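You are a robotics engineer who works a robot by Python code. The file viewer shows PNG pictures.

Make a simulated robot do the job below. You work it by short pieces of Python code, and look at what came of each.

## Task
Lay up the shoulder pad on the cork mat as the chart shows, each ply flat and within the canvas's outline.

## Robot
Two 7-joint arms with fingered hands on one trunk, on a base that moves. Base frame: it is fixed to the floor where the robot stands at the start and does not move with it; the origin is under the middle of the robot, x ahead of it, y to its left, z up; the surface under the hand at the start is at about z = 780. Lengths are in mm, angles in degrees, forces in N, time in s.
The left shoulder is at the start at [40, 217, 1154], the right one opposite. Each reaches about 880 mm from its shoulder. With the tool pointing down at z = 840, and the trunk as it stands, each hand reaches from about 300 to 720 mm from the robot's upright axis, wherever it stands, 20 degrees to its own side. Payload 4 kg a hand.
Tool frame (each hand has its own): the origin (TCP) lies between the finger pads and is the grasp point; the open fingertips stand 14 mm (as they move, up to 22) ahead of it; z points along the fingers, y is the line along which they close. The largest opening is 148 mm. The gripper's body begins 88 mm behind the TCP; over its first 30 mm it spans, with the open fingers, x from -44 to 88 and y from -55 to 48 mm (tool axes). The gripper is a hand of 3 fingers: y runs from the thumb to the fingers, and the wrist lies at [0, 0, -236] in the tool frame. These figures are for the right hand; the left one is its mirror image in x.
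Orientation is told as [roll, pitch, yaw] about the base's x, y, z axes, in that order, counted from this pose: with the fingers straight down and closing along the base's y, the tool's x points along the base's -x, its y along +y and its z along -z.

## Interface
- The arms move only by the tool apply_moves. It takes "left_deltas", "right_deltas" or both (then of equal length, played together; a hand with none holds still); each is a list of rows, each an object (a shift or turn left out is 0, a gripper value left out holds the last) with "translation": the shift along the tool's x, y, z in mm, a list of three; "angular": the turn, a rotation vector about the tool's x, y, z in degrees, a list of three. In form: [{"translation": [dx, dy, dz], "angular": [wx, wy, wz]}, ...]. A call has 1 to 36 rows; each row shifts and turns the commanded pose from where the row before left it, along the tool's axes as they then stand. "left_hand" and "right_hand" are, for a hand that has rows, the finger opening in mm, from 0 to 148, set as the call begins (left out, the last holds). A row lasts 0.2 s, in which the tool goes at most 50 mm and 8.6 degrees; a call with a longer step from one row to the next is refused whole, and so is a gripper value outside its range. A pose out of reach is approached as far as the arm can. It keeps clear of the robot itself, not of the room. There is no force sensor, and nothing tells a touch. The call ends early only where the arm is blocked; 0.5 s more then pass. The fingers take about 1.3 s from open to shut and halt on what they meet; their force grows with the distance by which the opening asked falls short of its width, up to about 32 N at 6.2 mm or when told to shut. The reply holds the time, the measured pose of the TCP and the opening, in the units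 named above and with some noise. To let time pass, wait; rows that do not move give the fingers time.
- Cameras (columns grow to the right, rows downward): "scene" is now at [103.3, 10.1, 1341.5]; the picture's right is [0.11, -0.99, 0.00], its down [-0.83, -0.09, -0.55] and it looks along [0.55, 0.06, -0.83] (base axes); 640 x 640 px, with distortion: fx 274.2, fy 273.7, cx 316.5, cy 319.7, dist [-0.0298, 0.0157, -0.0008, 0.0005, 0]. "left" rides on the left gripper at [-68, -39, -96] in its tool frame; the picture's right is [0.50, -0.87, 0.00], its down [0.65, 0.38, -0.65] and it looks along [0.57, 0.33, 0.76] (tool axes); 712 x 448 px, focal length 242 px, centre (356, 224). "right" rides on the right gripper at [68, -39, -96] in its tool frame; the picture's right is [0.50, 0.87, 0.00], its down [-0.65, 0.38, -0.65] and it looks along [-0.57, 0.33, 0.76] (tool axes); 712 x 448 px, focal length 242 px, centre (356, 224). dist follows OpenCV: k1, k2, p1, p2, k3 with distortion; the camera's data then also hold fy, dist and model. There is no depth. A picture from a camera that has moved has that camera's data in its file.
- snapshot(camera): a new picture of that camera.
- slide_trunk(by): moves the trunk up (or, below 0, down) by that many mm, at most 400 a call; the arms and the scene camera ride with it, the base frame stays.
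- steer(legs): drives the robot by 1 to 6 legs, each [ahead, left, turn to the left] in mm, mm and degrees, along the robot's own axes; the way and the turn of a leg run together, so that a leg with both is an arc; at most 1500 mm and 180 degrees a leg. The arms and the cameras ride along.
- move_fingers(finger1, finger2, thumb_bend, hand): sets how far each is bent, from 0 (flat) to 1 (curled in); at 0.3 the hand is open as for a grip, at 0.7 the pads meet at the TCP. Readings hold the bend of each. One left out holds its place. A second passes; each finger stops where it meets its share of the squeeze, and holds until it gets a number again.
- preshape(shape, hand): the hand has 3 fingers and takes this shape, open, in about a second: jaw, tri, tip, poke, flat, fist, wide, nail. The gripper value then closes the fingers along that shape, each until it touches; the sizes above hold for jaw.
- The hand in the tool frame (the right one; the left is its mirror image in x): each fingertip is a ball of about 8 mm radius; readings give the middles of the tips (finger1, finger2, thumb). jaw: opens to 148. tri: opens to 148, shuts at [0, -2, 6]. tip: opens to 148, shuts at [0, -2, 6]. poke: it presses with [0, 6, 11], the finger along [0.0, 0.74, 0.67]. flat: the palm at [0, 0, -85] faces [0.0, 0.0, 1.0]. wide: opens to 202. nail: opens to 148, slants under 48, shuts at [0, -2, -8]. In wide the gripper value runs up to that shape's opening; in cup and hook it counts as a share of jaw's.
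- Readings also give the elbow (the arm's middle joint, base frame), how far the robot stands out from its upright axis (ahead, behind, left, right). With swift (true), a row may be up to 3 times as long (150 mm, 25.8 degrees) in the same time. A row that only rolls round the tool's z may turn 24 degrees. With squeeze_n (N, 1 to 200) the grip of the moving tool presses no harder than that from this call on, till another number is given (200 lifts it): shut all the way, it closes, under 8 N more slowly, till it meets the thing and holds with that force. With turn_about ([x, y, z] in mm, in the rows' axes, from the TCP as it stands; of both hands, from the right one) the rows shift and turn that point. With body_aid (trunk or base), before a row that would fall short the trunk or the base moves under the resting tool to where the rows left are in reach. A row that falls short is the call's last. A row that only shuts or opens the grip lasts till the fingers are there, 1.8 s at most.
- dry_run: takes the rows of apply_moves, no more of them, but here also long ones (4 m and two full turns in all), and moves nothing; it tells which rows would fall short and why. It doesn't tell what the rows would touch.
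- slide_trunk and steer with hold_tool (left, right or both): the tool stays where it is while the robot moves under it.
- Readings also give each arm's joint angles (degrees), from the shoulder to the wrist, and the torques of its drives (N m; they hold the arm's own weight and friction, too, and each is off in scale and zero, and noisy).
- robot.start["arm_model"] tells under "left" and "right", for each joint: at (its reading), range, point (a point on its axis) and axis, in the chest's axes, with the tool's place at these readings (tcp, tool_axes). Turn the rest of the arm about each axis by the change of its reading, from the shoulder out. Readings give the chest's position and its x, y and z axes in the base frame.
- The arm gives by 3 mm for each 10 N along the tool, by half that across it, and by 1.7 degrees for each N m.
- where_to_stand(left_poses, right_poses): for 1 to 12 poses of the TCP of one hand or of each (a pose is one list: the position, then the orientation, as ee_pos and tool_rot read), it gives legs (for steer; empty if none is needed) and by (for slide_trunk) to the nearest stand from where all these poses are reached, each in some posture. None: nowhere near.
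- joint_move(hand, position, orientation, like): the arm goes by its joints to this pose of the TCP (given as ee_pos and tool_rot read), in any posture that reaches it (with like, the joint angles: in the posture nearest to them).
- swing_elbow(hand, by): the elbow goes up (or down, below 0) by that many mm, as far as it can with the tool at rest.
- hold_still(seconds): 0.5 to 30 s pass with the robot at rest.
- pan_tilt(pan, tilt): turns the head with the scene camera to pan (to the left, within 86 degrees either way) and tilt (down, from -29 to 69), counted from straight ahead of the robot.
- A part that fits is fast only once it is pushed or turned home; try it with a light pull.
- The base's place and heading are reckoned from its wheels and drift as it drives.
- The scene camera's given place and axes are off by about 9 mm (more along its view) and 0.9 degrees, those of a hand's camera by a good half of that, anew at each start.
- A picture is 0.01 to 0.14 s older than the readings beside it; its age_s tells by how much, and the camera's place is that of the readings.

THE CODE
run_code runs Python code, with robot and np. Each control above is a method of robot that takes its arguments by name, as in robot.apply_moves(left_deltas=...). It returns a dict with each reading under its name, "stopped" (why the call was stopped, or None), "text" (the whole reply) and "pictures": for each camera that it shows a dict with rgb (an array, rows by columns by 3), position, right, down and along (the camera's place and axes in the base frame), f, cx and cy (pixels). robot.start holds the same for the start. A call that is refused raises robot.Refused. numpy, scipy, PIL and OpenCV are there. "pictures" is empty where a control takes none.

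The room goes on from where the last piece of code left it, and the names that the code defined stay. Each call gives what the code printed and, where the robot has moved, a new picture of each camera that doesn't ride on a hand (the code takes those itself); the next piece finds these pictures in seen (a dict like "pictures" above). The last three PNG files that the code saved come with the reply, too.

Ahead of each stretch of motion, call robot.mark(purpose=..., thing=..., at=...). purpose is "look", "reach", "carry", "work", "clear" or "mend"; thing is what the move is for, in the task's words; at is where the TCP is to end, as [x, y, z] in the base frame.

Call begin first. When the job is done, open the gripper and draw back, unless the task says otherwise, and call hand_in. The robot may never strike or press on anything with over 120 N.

Request:
begin()

```text
The code runs in /workdir/runs/start0.
time: 0.0
left_ee_pos: [455.5, 350.5, 1027.9]
left_tool_rot: [0.0, 0.1, 0.0]
left_width: 148.1
left_shape: jaw
left_bend: [0.3, 0.3, 0.3]
left_fingertips: [[-70.6, 41.0, 5.9], [70.7, 41.3, 5.2], [0.5, -82.6, 6.8]]
left_joint angles: [97.4, 60.3, -78.8, 104.6, -131.8, 134.2, -94.0]
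left_joint torques: [14.7, -1.42, 6.93, 0.23, 0.03, 0.03, -0.06]
left_elbow: [247.3, 518.8, 1186.9]
right_ee_pos: [381.0, -40.8, 1101.9]
right_tool_rot: [0.0, 0.1, 0.1]
right_width: 147.7
right_shape: jaw
right_bend: [0.3, 0.3, 0.3]
right_fingertips: [[71.3, 40.8, 5.8], [-71.2, 40.8, 5.8], [0.2, -82.2, 6.3]]
right_joint angles: [106.2, 19.3, -73.6, 110.7, -115.2, 131.1, 138.7]
right_joint torques: [17.28, 0.13, 8.17, -0.81, 0.05, -0.17, 0.18]
right_elbow: [378.7, -309.7, 1260.5]
trunk travel left (down, up): [-325.0, 181.0]
robot x, y, heading: [-1.5, -2.1, -0.2]
stands out: [550.0, 276.0, 593.0, 373.0]
chest position: [4.3, 1.4, 1153.4]
chest axes: [[1.0, 0.0, -0.0043], [0.0, 1.0, -0.0013], [0.0043, 0.0013, 1.0]]
head pan, tilt: [6.1, 56.2]
at 0 s; pictures: scene
```

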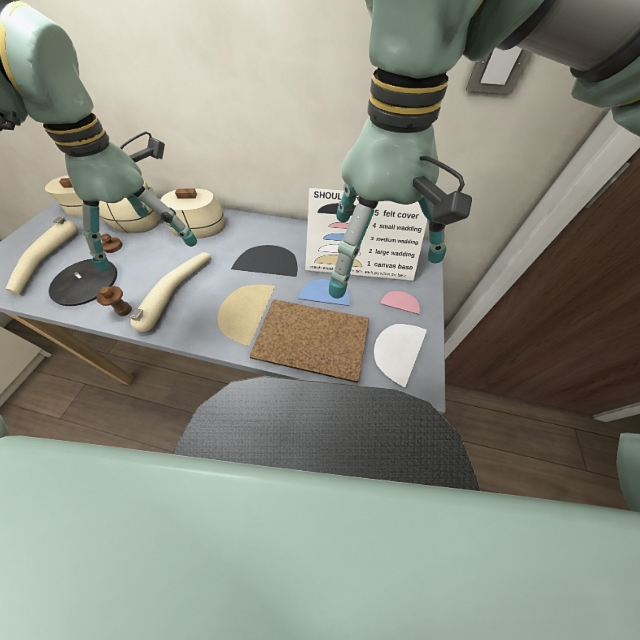

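```python
from PIL import Image
import cv2, json
print(robot.start.keys())
def save(pic,name,scale=1,crop=None):
    im=Image.fromarray(pic['rgb'])
    if crop: im=im.crop(crop)
    if scale!=1: im=im.resize((int(im.width*scale),int(im.height*scale)),Image.LANCZOS)
    im.save(name)
P0={}
for c in ['scene','left','right']:
    r=robot.snapshot(camera=c)
    P0[c]=r['pictures'][c]
    print(c,{k:v for k,v in P0[c].items() if k!='rgb'})
save(P0['scene'],'s.png',4,(200,170,460,420))
save(P0['left'],'l.png',1.5)
save(P0['right'],'r.png',2)
print(robot.start['arm_model'])
```

```text
dict_keys(['stopped', 'text', 'time', 'left_ee_pos', 'left_tool_rot', 'left_width', 'left_shape', 'left_bend', 'left_fingertips', 'left_joint angles', 'left_joint torques', 'left_elbow', 'right_ee_pos', 'right_tool_rot', 'right_width', 'right_shape', 'right_bend', 'right_fingertips', 'right_joint angles', 'right_joint torques', 'right_elbow', 'trunk travel left (down, up)', 'robot x, y, heading', 'stands out', 'chest position', 'chest axes', 'head pan, tilt', 'pictures', 'arm_model'])
scene {'position': array([ 103.3,   10.1, 1341.5]), 'right': array([ 1.058e-01, -9.944e-01,  9.000e-04]), 'down': array([-0.8283, -0.0886, -0.5532]), 'along': array([ 0.5502,  0.0578, -0.833 ]), 'f': 274.2, 'cx': 316.5, 'cy': 319.7, 'fy': 273.7, 'dist': array([-0.0298,  0.0157, -0.0008,  0.0005,  0.    ]), 'model': 'radial', 'age_s': 0.05}
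left {'position': array([ 523.9,  311.8, 1122.6]), 'right': array([-0.4994, -0.8664,  0.0014]), 'down': array([-0.6551,  0.3787,  0.6537]), 'along': array([-0.5669,  0.3256, -0.7567]), 'f': 242.4, 'cx': 356.0, 'cy': 224.0, 'age_s': 0.042}
right {'position': array([ 311.9,  -80.1, 1198.3]), 'right': array([-5.007e-01,  8.656e-01, -7.000e-04]), 'down': array([0.6555, 0.3797, 0.6528]), 'along': array([ 0.5654,  0.3265, -0.7575]), 'f': 242.4, 'cx': 356.0, 'cy': 224.0, 'age_s': 0.034}
{'left': {'at': [97.36, 60.32, -78.85, 104.64, -131.77, 134.23, -94.01], 'range': [[-66.0, 170.0], [-23.0, 147.0], [-147.0, 147.0], [2.0, 144.0], [-164.0, 164.0], [-164.0, 164.0], [-172.0, 172.0]], 'point': [[35.0, 144.9, 1.2], [35.0, 215.0, 1.3], [88.8, 310.2, 8.6], [238.9, 517.7, 34.8], [318.9, 477.9, 63.6], [445.2, 347.6, 116.0], [445.6, 347.7, 61.0]], 'axis': [[0.0, -1.0, -0.0013], [-0.1323, -0.0013, 0.9912], [-0.4908, -0.8687, -0.0667], [0.2964, -0.0945, -0.9504], [-0.6687, 0.69, -0.2771], [-0.065, 0.8631, 0.5009], [-0.0077, -0.0014, 1.0]], 'slides': [False, False, False, False, False, False, False], 'tcp': [447.0, 347.9, -119.7], 'tool_axes': [[-1.0, -0.0006, -0.0077], [-0.0006, 1.0, 0.0014], [0.0077, 0.0014, -1.0]]}, 'right': {'at': [106.2, 19.34, -73.64, 110.75, -115.25, 131.06, 138.7], 'range': [[-66.0, 170.0], [-23.0, 147.0], [-147.0, 147.0], [2.0, 144.0], [-164.0, 164.0], [-164.0, 164.0], [-172.0, 172.0]], 'point': [[35.0, -147.9, 0.8], [35.0, -218.1, 0.7], [134.2, -254.4, 29.9], [372.3, -312.0, 109.0], [390.4, -226.0, 141.9], [369.6, -44.0, 187.9], [370.0, -43.9, 132.9]], 'axis': [[0.0, -1.0, -0.0013], [0.2832, 0.0013, -0.9591], [0.9049, -0.3316, 0.2667], [-0.3612, -0.2669, 0.8935], [-0.1101, 0.9637, 0.2434], [-0.6469, 0.5724, -0.5039], [0.0074, 0.0019, -1.0]], 'slides': [False, False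, False, False, False, False, False], 'tcp': [371.3, -43.6, -47.7], 'tool_axes': [[-1.0, 0.0, -0.0074], [-0.0001, 1.0, 0.0019], [0.0074, 0.0019, -1.0]]}}
at 0 s; pictures: s.png, l.png, r.png
```

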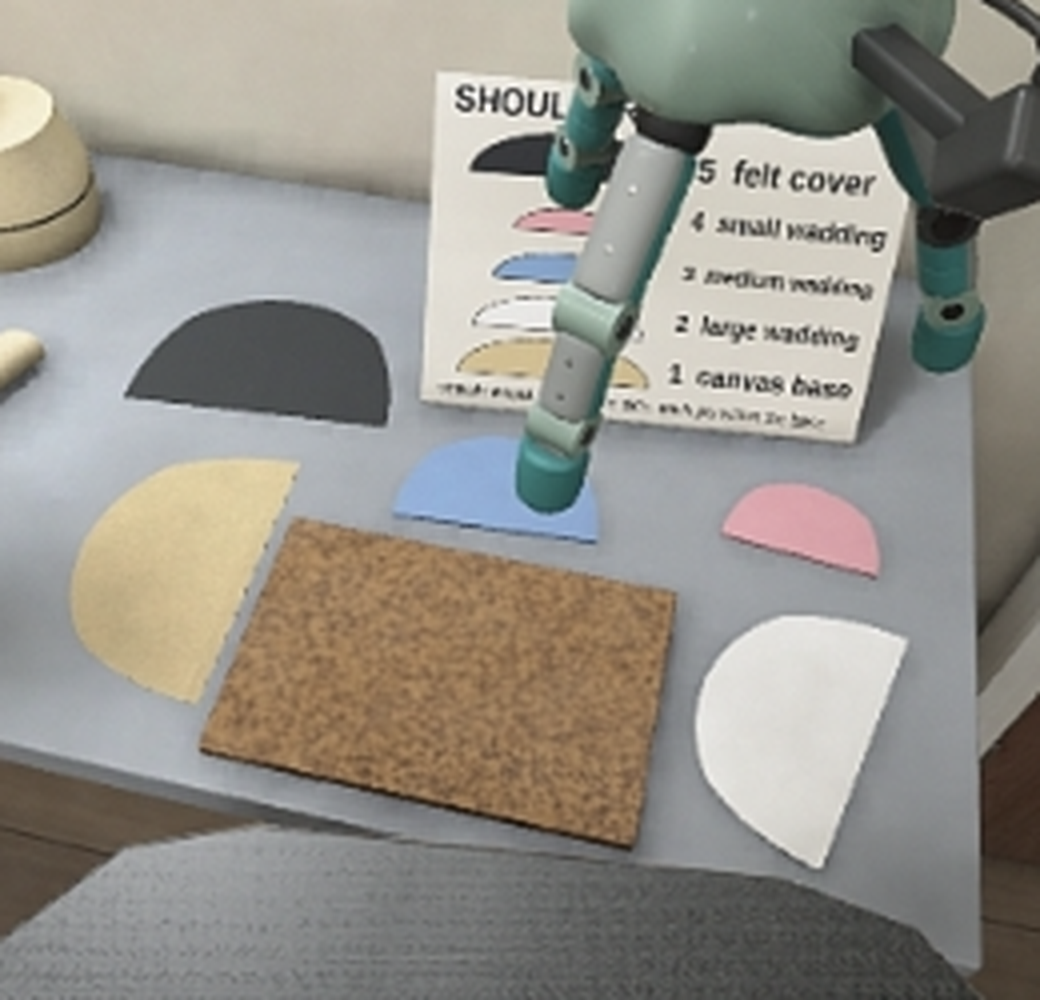

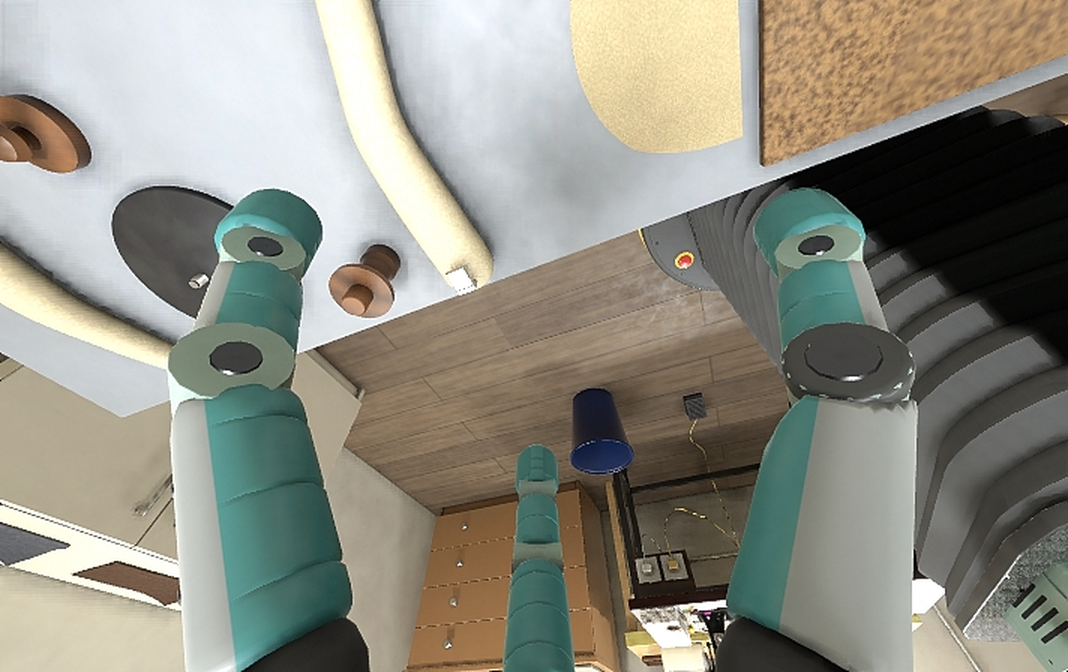

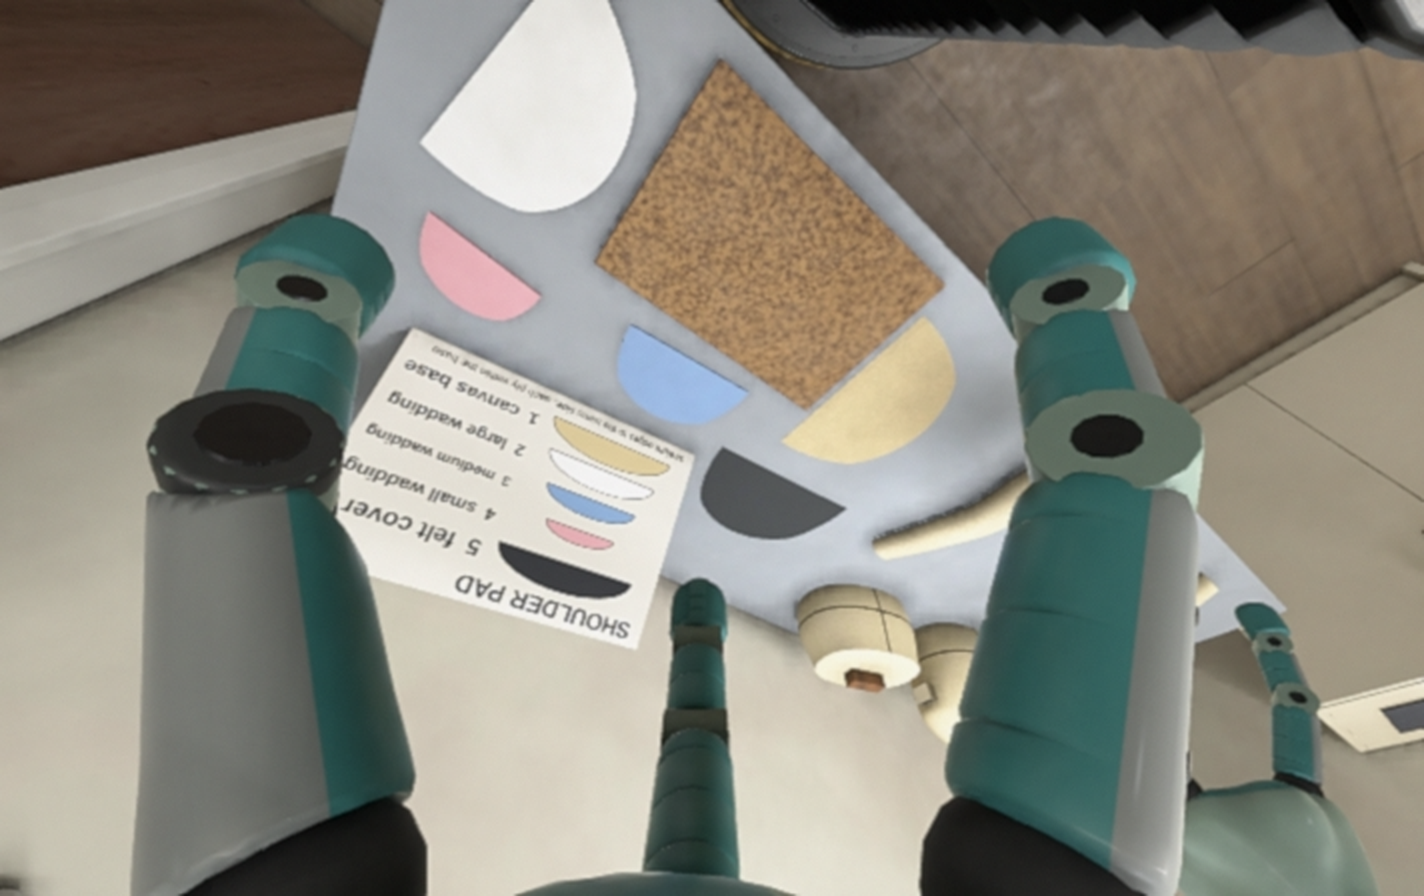

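```python
def proj(pic,P):
    P=np.asarray(P,float); d=P-pic['position']
    x=d@pic['right']; y=d@pic['down']; z=d@pic['along']
    x=x/z; y=y/z
    if pic.get('dist') is not None:
        k1,k2,p1,p2,k3=pic['dist']; r2=x*x+y*y
        rad=1+k1*r2+k2*r2**2+k3*r2**3
        x,y=x*rad+2*p1*x*y+p2*(r2+2*x*x), y*rad+p1*(r2+2*y*y)+2*p2*x*y
    u=pic['f']*x+pic['cx']; v=pic.get('fy',pic['f'])*y+pic['cy']
    u=np.where(z>0,u,-1e4)
    return np.stack([u,v],-1)
def ray(pic,uv):
    uv=np.asarray(uv,float).reshape(-1,2)
    K=np.array([[pic['f'],0,pic['cx']],[0,pic.get('fy',pic['f']),pic['cy']],[0,0,1]])
    dist=pic.get('dist'); dist=np.zeros(5) if dist is None else np.array(dist)
    n=cv2.undistortPoints(uv.reshape(-1,1,2),K,dist).reshape(-1,2)
    return n[:,:1]*pic['right']+n[:,1:]*pic['down']+pic['along']
def onz(pic,uv,z):
    d=ray(pic,uv); t=(z-pic['position'][2])/d[:,2]
    return pic['position']+d*t[:,None]
def topview(pic,z,x0=250,x1=750,y0=-300,y1=350,s=2):
    # up = +x, left = +y
    xs=x1-(np.arange(int((x1-x0)*s))+.5)/s; ys=y1-(np.arange(int((y1-y0)*s))+.5)/s
    X,Y=np.meshgrid(xs,ys,indexing='ij')
    uv=proj(pic,np.stack([X,Y,np.full_like(X,z)],-1)).astype(np.float32)
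    return cv2.remap(pic['rgb'],uv[...,0],uv[...,1],cv2.INTER_CUBIC)
def grid(im,x0=250,x1=750,y0=-300,y1=350,s=2,step=50):
    im=im.copy()
    for x in range(int(np.ceil(x0/step)*step),int(x1),step):
        r=int((x1-x)*s); cv2.line(im,(0,r),(12,r),(255,0,0),1); cv2.putText(im,str(x),(14,r+4),0,.4,(255,0,0),1)
        for y in range(int(np.ceil(y0/step)*step),int(y1),step):
            c=int((y1-y)*s); cv2.drawMarker(im,(c,r),(255,0,0),cv2.MARKER_CROSS,6,1)
    for y in range(int(np.ceil(y0/step)*step),int(y1),step):
        c=int((y1-y)*s); cv2.putText(im,str(y),(c-12,12),0,.4,(255,0,0),1)
    return im
Image.fromarray(grid(topview(P0['scene'],780))).save('ts.png')
Image.fromarray(grid(topview(P0['right'],780))).save('tr.png')
# chart
src=np.float32([[637,648],[305,560],[412,329],[694,455]])/2
H=cv2.getPerspectiveTransform(src,np.float32([[0,0],[1200,0],[1200,900],[0,900]]))
Image.fromarray(cv2.warpPerspective(P0['right']['rgb'],H,(1250,950),flags=cv2.INTER_LANCZOS4)).save('chart.png')
```

```text
at 0 s; pictures: ts.png, tr.png, chart.png
```

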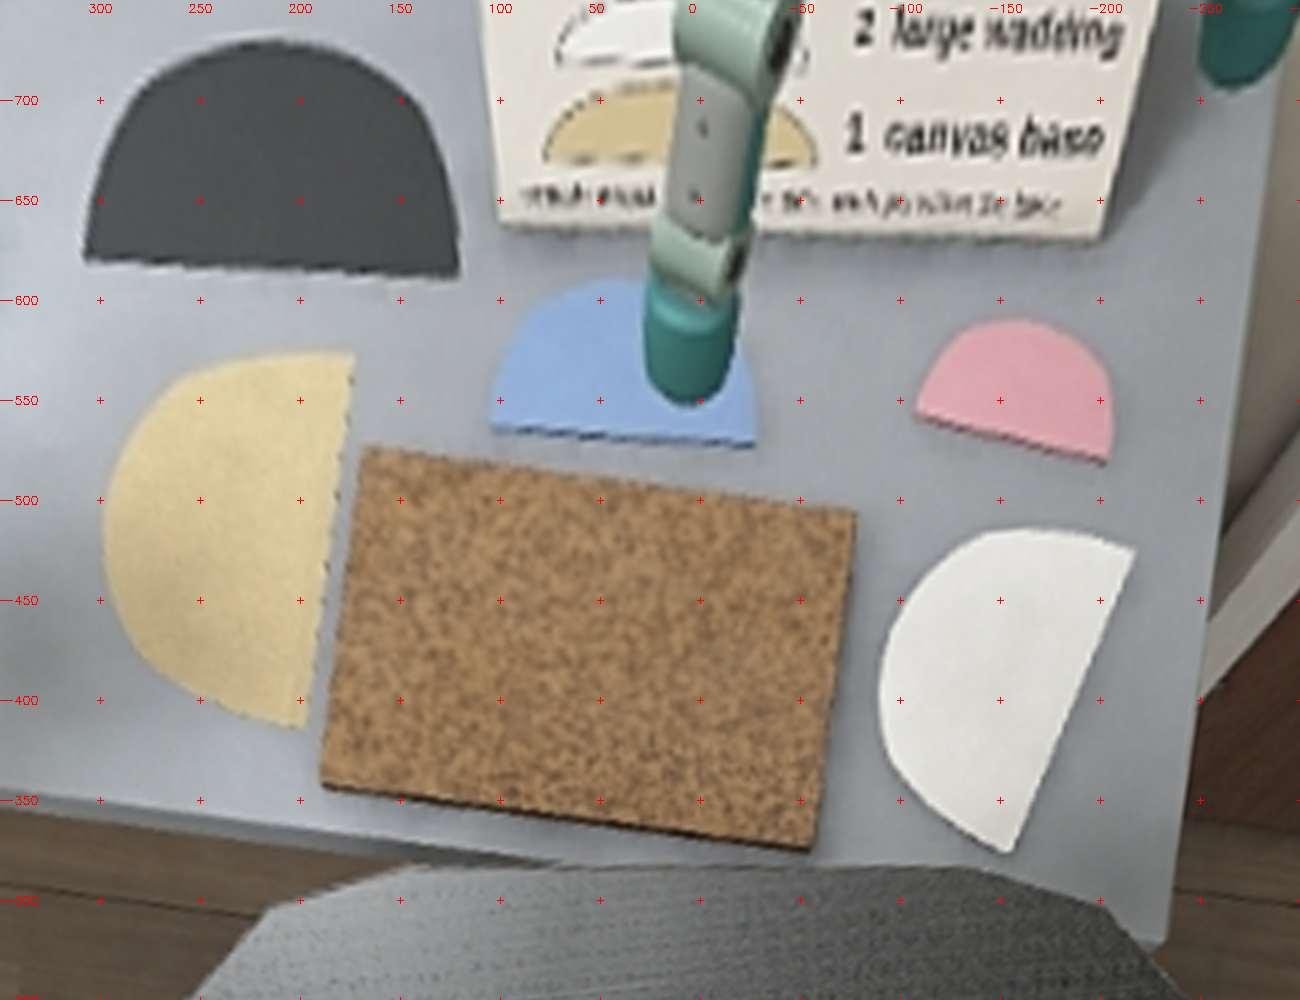

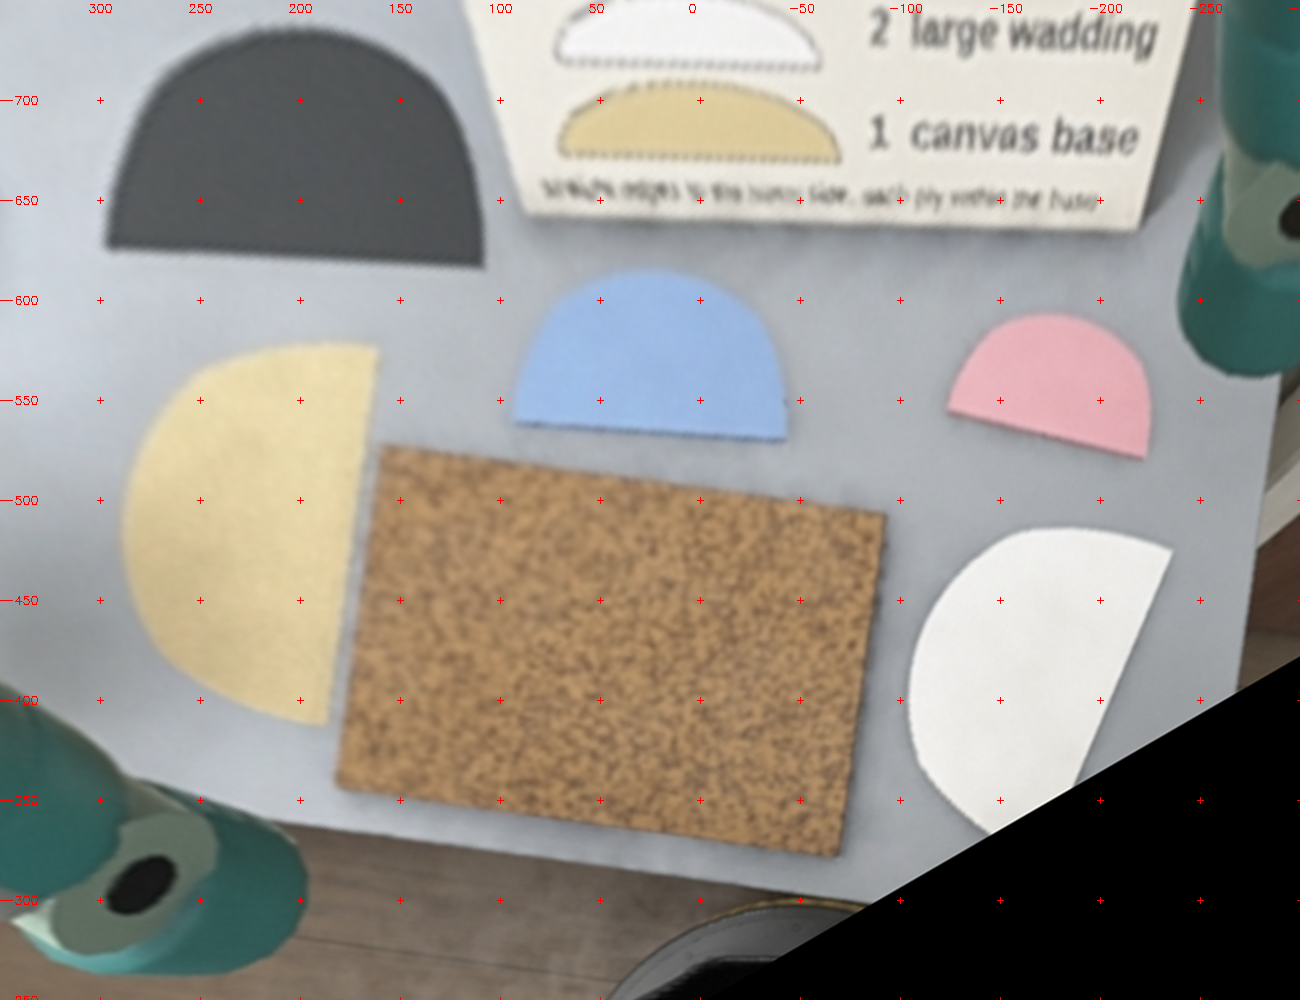

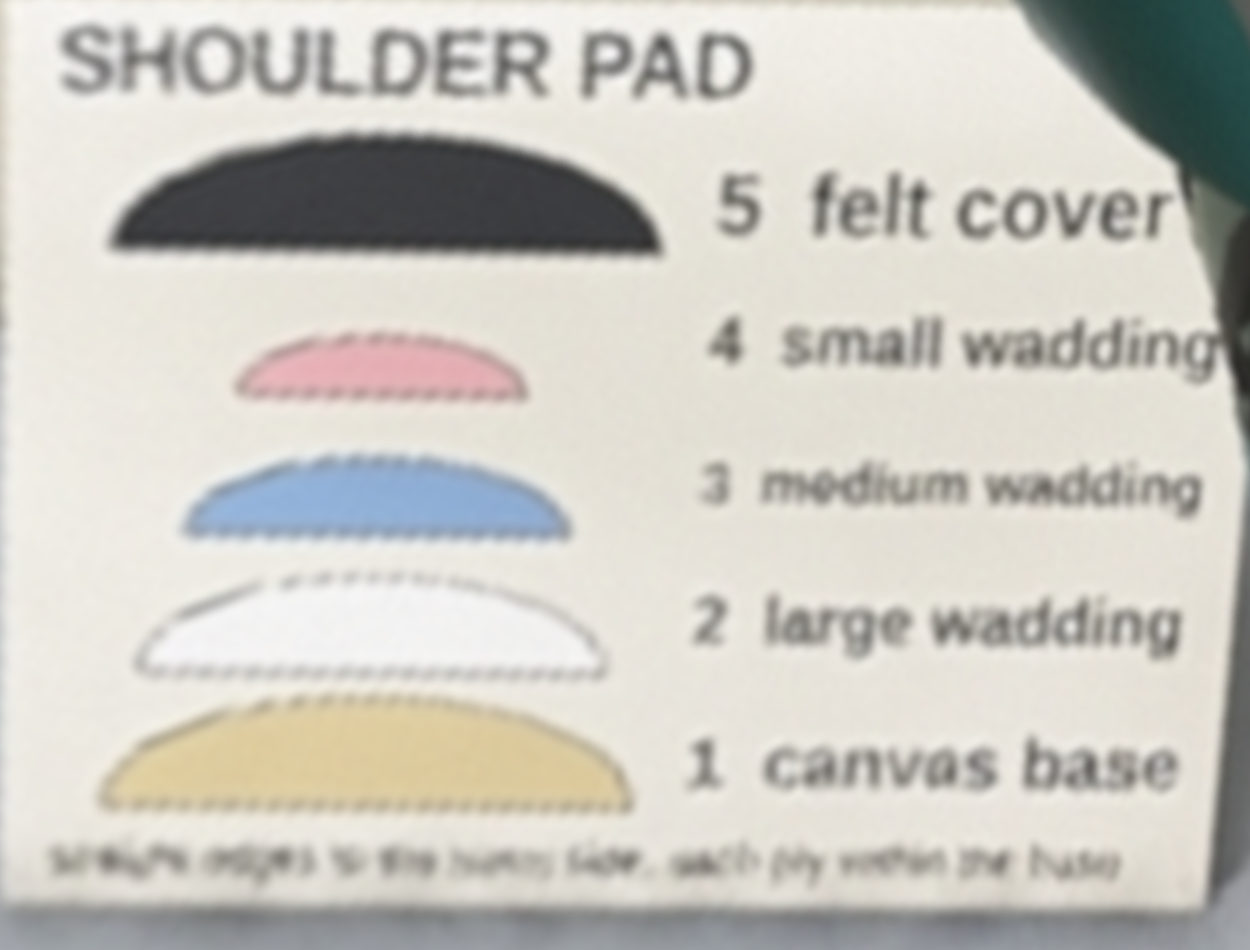

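```python
from scipy.spatial.transform import Rotation as Rot, Slerp
from scipy.interpolate import PchipInterpolator
R0=np.diag([-1.,1.,-1.])
def Rof(rpy): return Rot.from_euler('xyz',rpy,degrees=True).as_matrix()@R0
def rpyof(R): return Rot.from_matrix(R@R0.T).as_euler('xyz',degrees=True)
CMD={h:(np.array(robot.start[h+'_ee_pos'],float),np.array(robot.start[h+'_tool_rot'],float)) for h in ['left','right']}
def rows_from(p0,r0,poses):
    p=np.array(p0,float); R=Rof(r0); rows=[]
    for q,rr in poses:
        R2=Rof(rr)
        rows.append({'translation':(R.T@(np.array(q)-p)).tolist(),'angular':np.degrees(Rot.from_matrix(R.T@R2).as_rotvec()).tolist()})
        p=np.array(q,float);R=R2
    return rows
def path(h,wps,n=None,vmax=40,wmax=8.0,ease=True):
    # wps: list of (pos,rpy); smooth curve through them, eased at both ends
    pts=[np.r_[CMD[h][0],CMD[h][1]]]+[np.r_[p,r] for p,r in wps]; pts=np.array(pts,float)
    d=np.maximum(np.linalg.norm(np.diff(pts[:,:3],axis=0),axis=1)/vmax,np.linalg.norm(np.diff(pts[:,3:],axis=0),axis=1)/wmax)+1e-6
    s=np.r_[0,np.cumsum(d)]
    f=PchipInterpolator(s,pts,axis=0)
    def mk(n):
        v=np.ones(n)
        if ease and n>=4: v[0]=.5; v[-1]=.4; v[-2]=.8
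        t=np.cumsum(v)/v.sum()*s[-1]
        return f(t)
    if n is None:
        n=max(1,int(np.ceil(s[-1]-1e-3)))
        while True:
            Q=np.vstack([pts[:1],mk(n)])
            if np.linalg.norm(np.diff(Q[:,:3],axis=0),axis=1).max()<=min(49,vmax*1.2) and np.linalg.norm(np.diff(Q[:,3:],axis=0),axis=1).max()<=min(8.5,wmax*1.2): break
            n+=1
    Q=mk(n)
    return [(q[:3],q[3:]) for q in Q]
LOG=[]
def show(r,hands=('left','right')):
    print('t',r['time'],'stopped',r['stopped'],'base',r['robot x, y, heading'],'chest',r['chest position'])
    for h in hands:
        print(h,r[h+'_ee_pos'],r[h+'_tool_rot'],'cmd',np.round(CMD[h][0],1),np.round(CMD[h][1],1),'w',r[h+'_width'],'bend',r[h+'_bend'],'tips',r[h+'_fingertips'])
        print('   q',r[h+'_joint angles'],'tq',r[h+'_joint torques'],'elbow',r[h+'_elbow'])
def play(left=None,right=None,lw=None,rw=None,**kw):
    args={}
    if left is not None: args['left_deltas']=rows_from(*CMD['left'],left)
    if right is not None: args['right_deltas']=rows_from(*CMD['right'],right)
    if lw is not None: args['left_hand']=lw
    if rw is not None: args['right_hand']=rw
    r=robot.apply_moves(**args,**kw)
    if left is not None: CMD['left']=(np.array(left[-1][0],float),np.array(left[-1][1],float))
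    if right is not None: CMD['right']=(np.array(right[-1][0],float),np.array(right[-1][1],float))
    LOG.append(r)
    if r['stopped']: print('STOPPED',r['text'])
    return r
def dry(h,poses):
    r=robot.dry_run(**{h+'_deltas':rows_from(*CMD[h],poses)}); print(r['text'][:900])
dry('left',[([480,230,870],[0,0,60]),([480,230,795],[0,0,113]),([480,230,860],[0,0,113]),([415,52,860],[0,0,22]),([415,52,800],[0,0,22]),([415,52,880],[0,0,22]),([665,205,880],[0,0,27]),([665,205,793],[0,0,27])])
dry('right',[([410,-160,950],[0,0,38]),([410,-160,795],[0,0,38]),([410,-160,860],[0,0,38]),([415,52,860],[0,0,-38]),([415,52,800],[0,0,-38]),([568,28,860],[0,0,-33]),([568,28,795],[0,0,-33]),([555,-170,860],[0,0,-43]),([555,-170,795],[0,0,-43])])
dry('right',[([410,-160,950],[0,0,98]),([410,-160,795],[0,0,98]),([410,-160,860],[0,0,98]),([415,52,860],[0,0,22]),([415,52,800],[0,0,22]),([568,28,860],[0,0,27]),([568,28,795],[0,0,27]),([555,-170,860],[0,0,17]),([555,-170,795],[0,0,17])])
```

```text
every row is in reach
left fingertips at the last pose, as now bent (base frame): [[709.0, 273.0, 789.0], [583.0, 208.0, 789.0], [702.0, 131.0, 789.0]]
every row is in reach
right fingertips at the last pose, as now bent (base frame): [[530.0, -93.0, 790.0], [634.0, -190.0, 791.0], [498.0, -231.0, 790.0]]
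every row is in reach
right fingertips at the last pose, as now bent (base frame): [[474.0, -153.0, 790.0], [610.0, -111.0, 791.0], [578.0, -250.0, 790.0]]
at 0 s; pictures: scene
```

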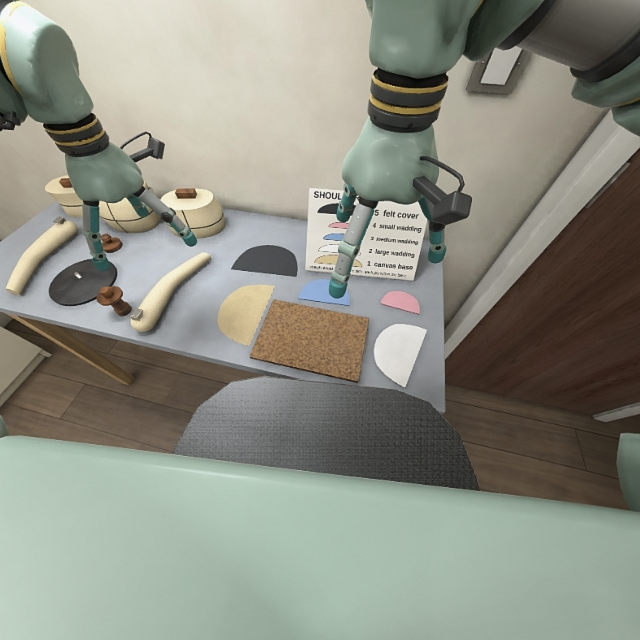

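```python
VIEWS=[]
def snap(tag,cams=('scene','left','right')):
    out={}
    for c in cams:
        r=robot.snapshot(camera=c); p=r['pictures'][c]; p['cam']=c; p['tag']=tag
        p['read']={k:v for k,v in r.items() if k not in('pictures','text')}
        out[c]=p; VIEWS.append(p)
    return out
S0=snap('start')
print(S0['left']['read'].keys())
robot.mark(purpose='reach',thing='canvas base',at=[482,228,930])
L=path('left',[([480,245,930],[0,0,85])],n=12)
Rr=path('right',[([405,-170,990],[0,0,60])],n=12)
r=play(L,Rr,lw=70)
show(r)
S1=snap('a1')
save(S1['left'],'l.png',2); save(S1['right'],'r.png',2)
```

```text
dict_keys(['stopped', 'taken'])
t 3.8 stopped None base [-1.5, -2.1, -0.2] chest [5.8, -0.3, 1150.9]
left [478.7, 245.1, 931.5] [-0.1, 0.0, 85.0] cmd [480. 245. 930.] [ 0.  0. 85.] w 67.9 bend [0.51, 0.51, 0.51] tips [[-36.8, 21.4, 5.7], [36.5, 21.9, 6.1], [-0.5, -43.0, 6.2]]
   q [78.2, 46.3, -69.4, 107.5, -141.7, 130.3, 6.9] tq [17.32, 1.75, 6.95, 1.23, 0.0, 0.02, -0.07] elbow [307.7, 459.6, 1111.0]
right [404.1, -171.4, 990.9] [0.0, 0.0, 59.9] cmd [ 405. -170.  990.] [ 0.  0. 60.] w 147.7 bend [0.3, 0.3, 0.3] tips [[71.3, 40.8, 5.8], [-71.2, 40.8, 5.8], [0.2, -82.2, 6.3]]
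   q [100.7, 42.3, -88.2, 122.7, -116.4, 114.1, 73.2] tq [16.63, -0.55, 8.56, 0.2, 0.11, -0.13, 0.22] elbow [324.6, -438.0, 1204.9]
at 4 s; pictures: scene, l.png, r.png
```

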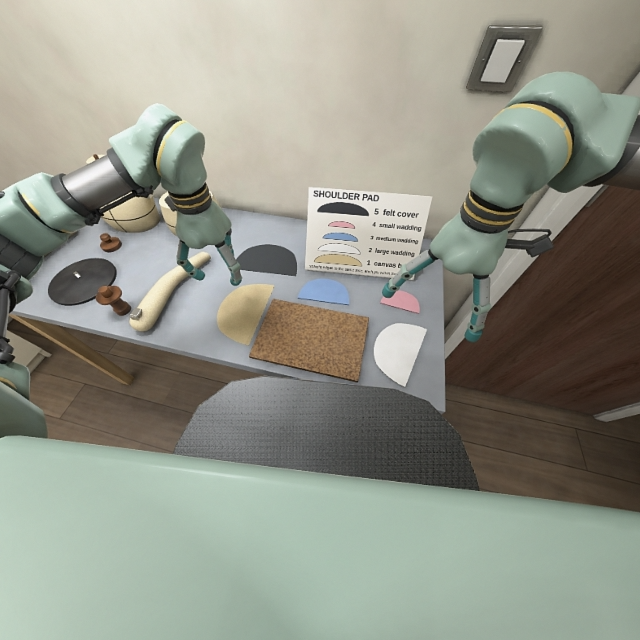

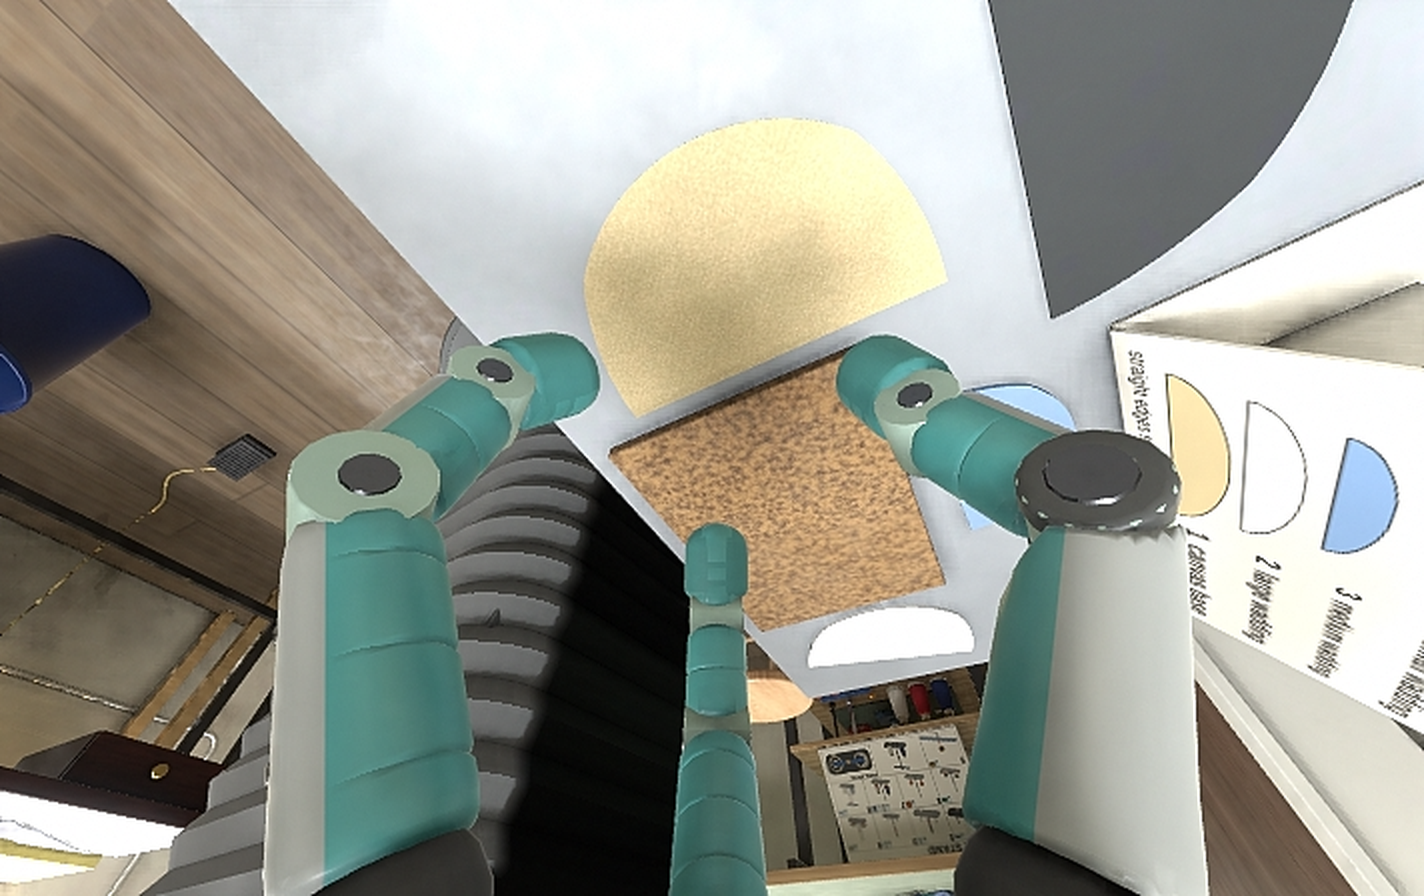

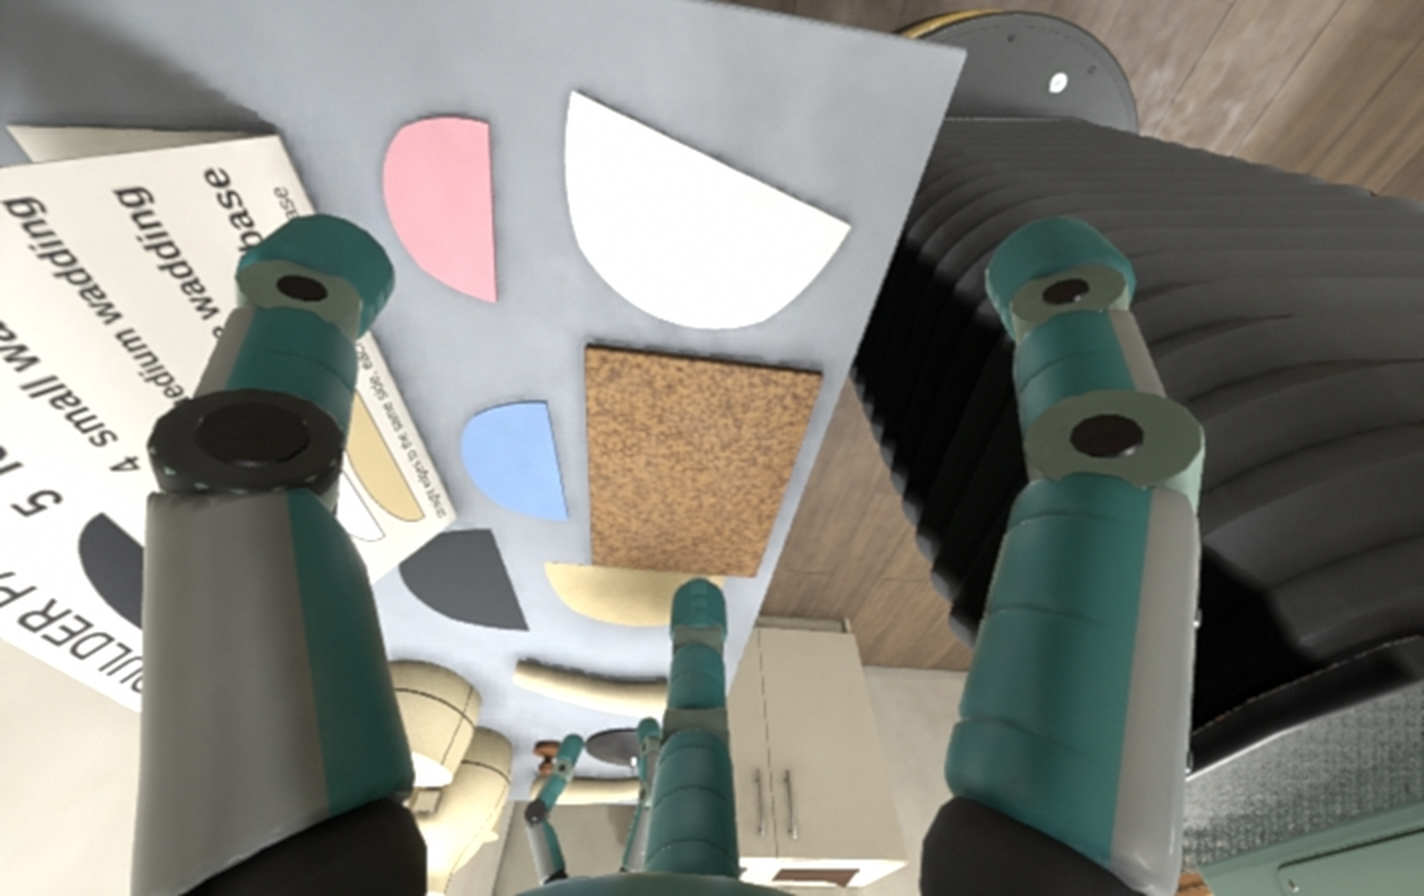

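```python
from scipy.optimize import least_squares
def px(l,s,off=(0,0)): return {k:((v[0]+.5)/s-.5+off[0],(v[1]+.5)/s-.5+off[1]) for k,v in l.items()}
OBS=[
(S1['left'],px(dict(cA=(947,280),cB=(638,417),fB=(1053,318),mNL=(611,455),mFR=(946,583),wB=(808,667),wA=(974,651),bB=(971,529)),2)),
(S1['right'],px(dict(wA=(573,91),wB=(850,227),pB=(489,124),pA=(496,302),bB=(547,401),bA=(567,520),mFR=(588,347),mNR=(821,376),mNL=(755,577),mFL=(593,566),fB=(492,529),fA=(528,630),cA=(545,562)),2)),
(P0['right'],px(dict(wA=(420,144),pB=(428,211),pA=(542,296),bB=(631,325),bA=(748,391),mNR=(721,58),mFR=(595,262),mFL=(807,409),mNL=(944,286),cA=(782,442),cB=(925,317),fB=(723,447),fA=(846,509)),2)),
(P0['left'],px(dict(cB=(743,136),mNL=(763,165)),1.5)),
(P0['scene'],px(dict(fA=(124,396),fB=(388,425),cA=(299,463),cB=(196,703),bA=(393,514),bB=(598,541),pA=(722,532),pB=(879,575),wA=(908,639),wB=(820,868),mFL=(294,518),mFR=(677,592),mNR=(634,844),mNL=(200,748)),4,(200,170))),
]
for c in P0: P0[c]['cam']=c
def corr(pic,m):
    q=dict(pic); A=np.c_[pic['right'],pic['down'],pic['along']]
    U,_,Vt=np.linalg.svd(A); A=U@Vt
    q['position']=pic['position']+A@m[:3]
    A2=A@Rot.from_rotvec(np.radians(m[3:6])).as_matrix()
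    q['right'],q['down'],q['along']=A2.T
    return q
names=sorted({k for p,o in OBS for k in o})
cams=['left','right','scene']
def init(k):
    for p,o in OBS:
        if k in o: return onz(p,o[k],782)[0][:2]
x0=np.r_[np.zeros(18),782,786,np.concatenate([init(k) for k in names])]
def unpack(x):
    M={c:x[6*i:6*i+6] for i,c in enumerate(cams)}
    pts={k:np.r_[x[20+2*i:22+2*i],x[19] if k[0]=='m' else x[18]] for i,k in enumerate(names)}
    return M,pts
def res(x):
    M,pts=unpack(x); e=[]
    for p,o in OBS:
        q=corr(p,M[p['cam']])
        for k,uv in o.items(): e+=list((proj(q,pts[k])-uv)/0.5)
    for c in cams:
        s=1 if c=='scene' else .55
        e+=list(M[c][:3]/(6*s))+list(M[c][3:]/(.6*s))
    return np.array(e)
so=least_squares(res,x0,loss='soft_l1')
M,PT=unpack(so.x); C=np.linalg.inv(so.jac.T@so.jac)
print({c:np.round(m,2) for c,m in M.items()}); print('z',so.x[18:20],np.sqrt(np.diag(C))[18:22],'rms',np.sqrt(np.mean(so.fun**2)))
for k in names: print(k,np.round(PT[k],1))
for a in 'cwbpf': print(a,np.linalg.norm(PT[a+'A']-PT[a+'B']))
print(np.linalg.norm(PT['mFL']-PT['mFR']),np.linalg.norm(PT['mNL']-PT['mNR']),np.linalg.norm(PT['mFL']-PT['mNL']),np.linalg.norm(PT['mNR']-PT['mFR']))
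Image.fromarray(grid(topview(corr(S1['left'],M['left']),so.x[18]))).save('tl.png')
Image.fromarray(grid(topview(corr(S1['right'],M['right']),so.x[18]))).save('tr.png')
```

```text
{'left': array([-2.01, -1.55, -3.43,  1.02, -0.14,  0.21]), 'right': array([ 4.39, -1.62,  1.25, -0.  ,  0.4 ,  0.21]), 'scene': array([  3.79,   2.19, -10.7 ,  -0.1 ,   0.14,   0.48])}
z [782.21782171 788.05549642] [2.93217375 2.95986162 1.17748916 1.02282964] rms 0.7630514994997812
bA [532.5  98.5 782.2]
bB [522.3 -36.2 782.2]
cA [569.2 167.4 782.2]
cB [382.3 193.4 782.2]
fA [620.1 302.8 782.2]
fB [609.1 113.6 782.2]
mFL [517.6 161.3 788.1]
mFR [483.2 -85.4 788.1]
mNL [351.9 183.8 788.1]
mNR [317.6 -62.  788.1]
pA [ 537.8 -115.4  782.2]
pB [ 513.3 -213.   782.2]
wA [ 467.7 -226.6  782.2]
wB [ 315.2 -161.4  782.2]
c 188.75212623652436
w 165.76377834973246
b 135.02393648275788
p 100.5906201037444
f 189.51581107863296
249.11382398713283 248.11366874541173 167.20029052316661 167.2948383149017
at 4 s; pictures: tl.png, tr.png
```

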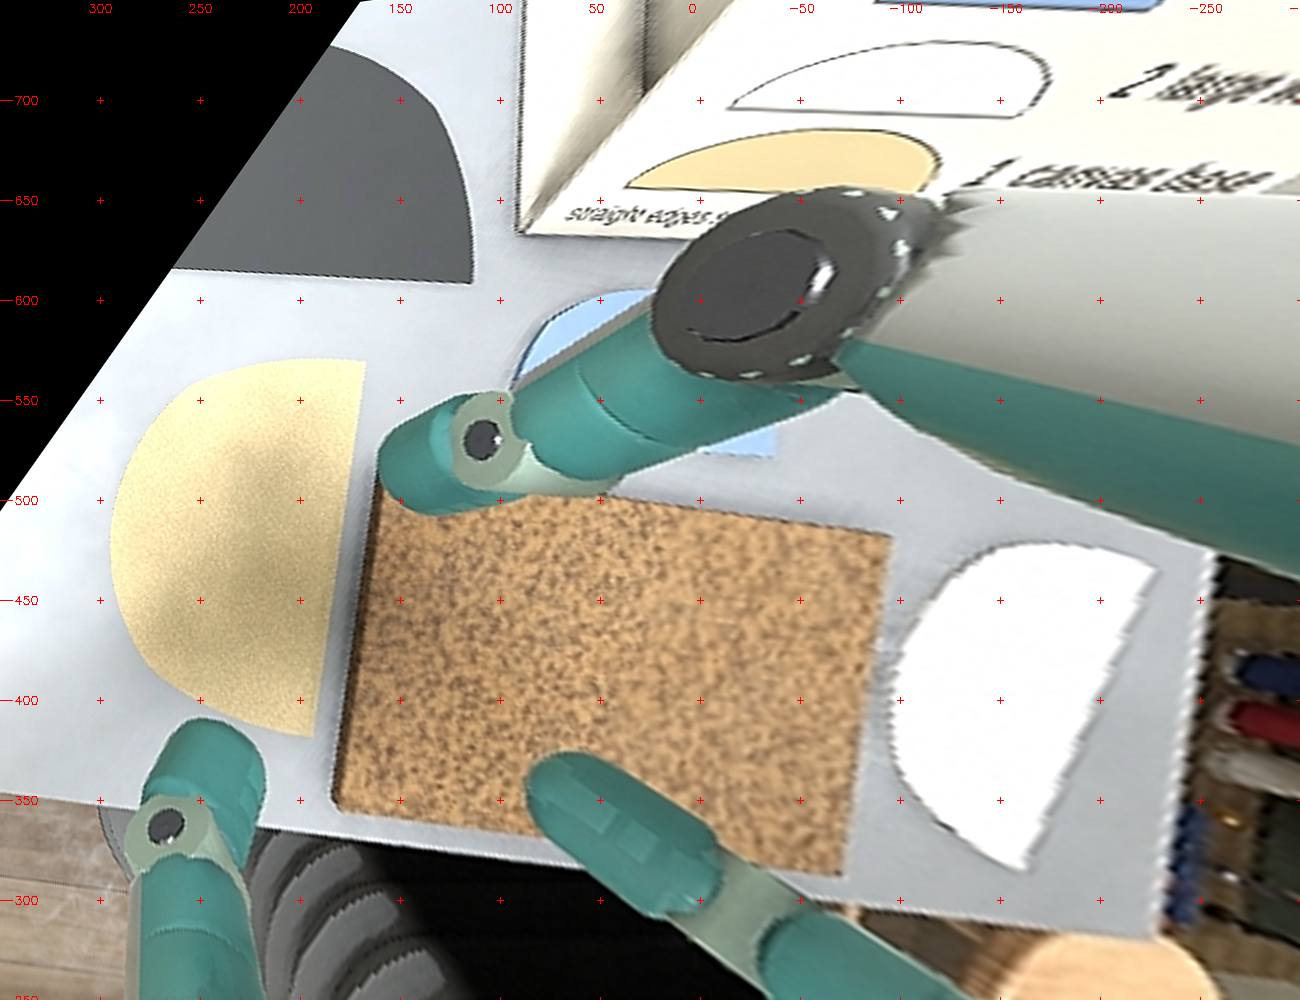

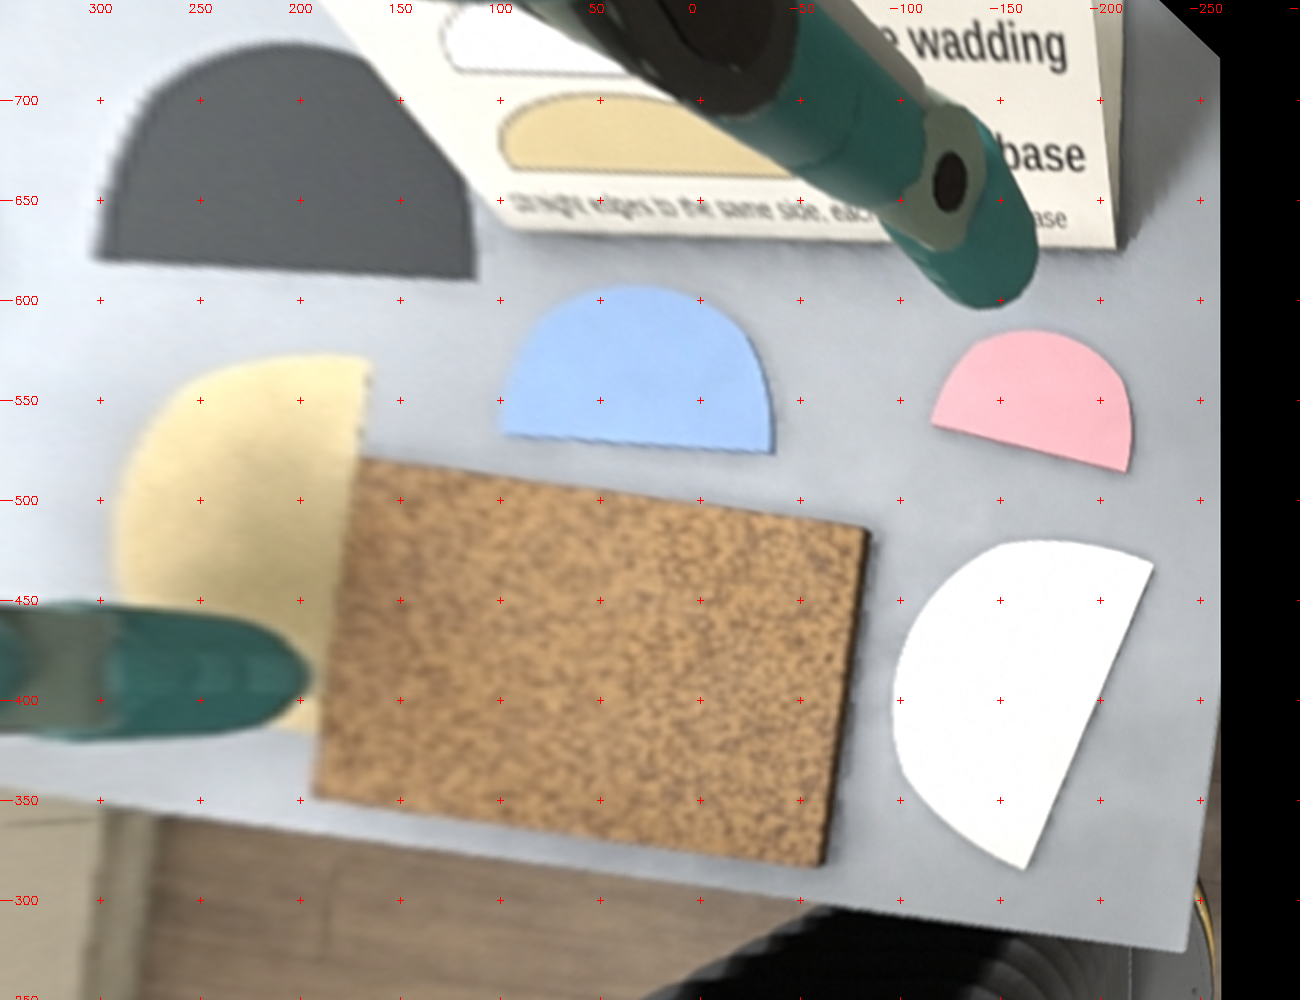

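```python
robot.mark(purpose='reach',thing='canvas base',at=[483,229,822])
r=play(path('left',[([483.5,229,822],[0,0,112])],vmax=30,wmax=7),lw=46)
show(r,['left'])
S2=snap('a2')
save(S2['left'],'l.png',2)
Image.fromarray(grid(topview(corr(S2['left'],M['left']),782))).save('tl.png')
```

```text
t 5.2 stopped None base [-1.5, -2.1, -0.2] chest [4.2, -0.5, 1152.6]
left [483.0, 227.5, 823.5] [0.1, 0.0, 112.1] cmd [483.5 229.  822. ] [  0.   0. 112.] w 45.7 bend [0.58, 0.58, 0.57] tips [[-27.1, 15.0, 6.2], [26.9, 15.1, 5.1], [0.2, -31.1, 5.7]]
   q [64.4, 42.9, -69.9, 104.2, -147.7, 118.6, 38.9] tq [16.36, 2.89, 7.01, 2.3, -0.02, -0.04, -0.11] elbow [304.3, 445.8, 1041.4]
at 5 s; pictures: scene, l.png, tl.png
```

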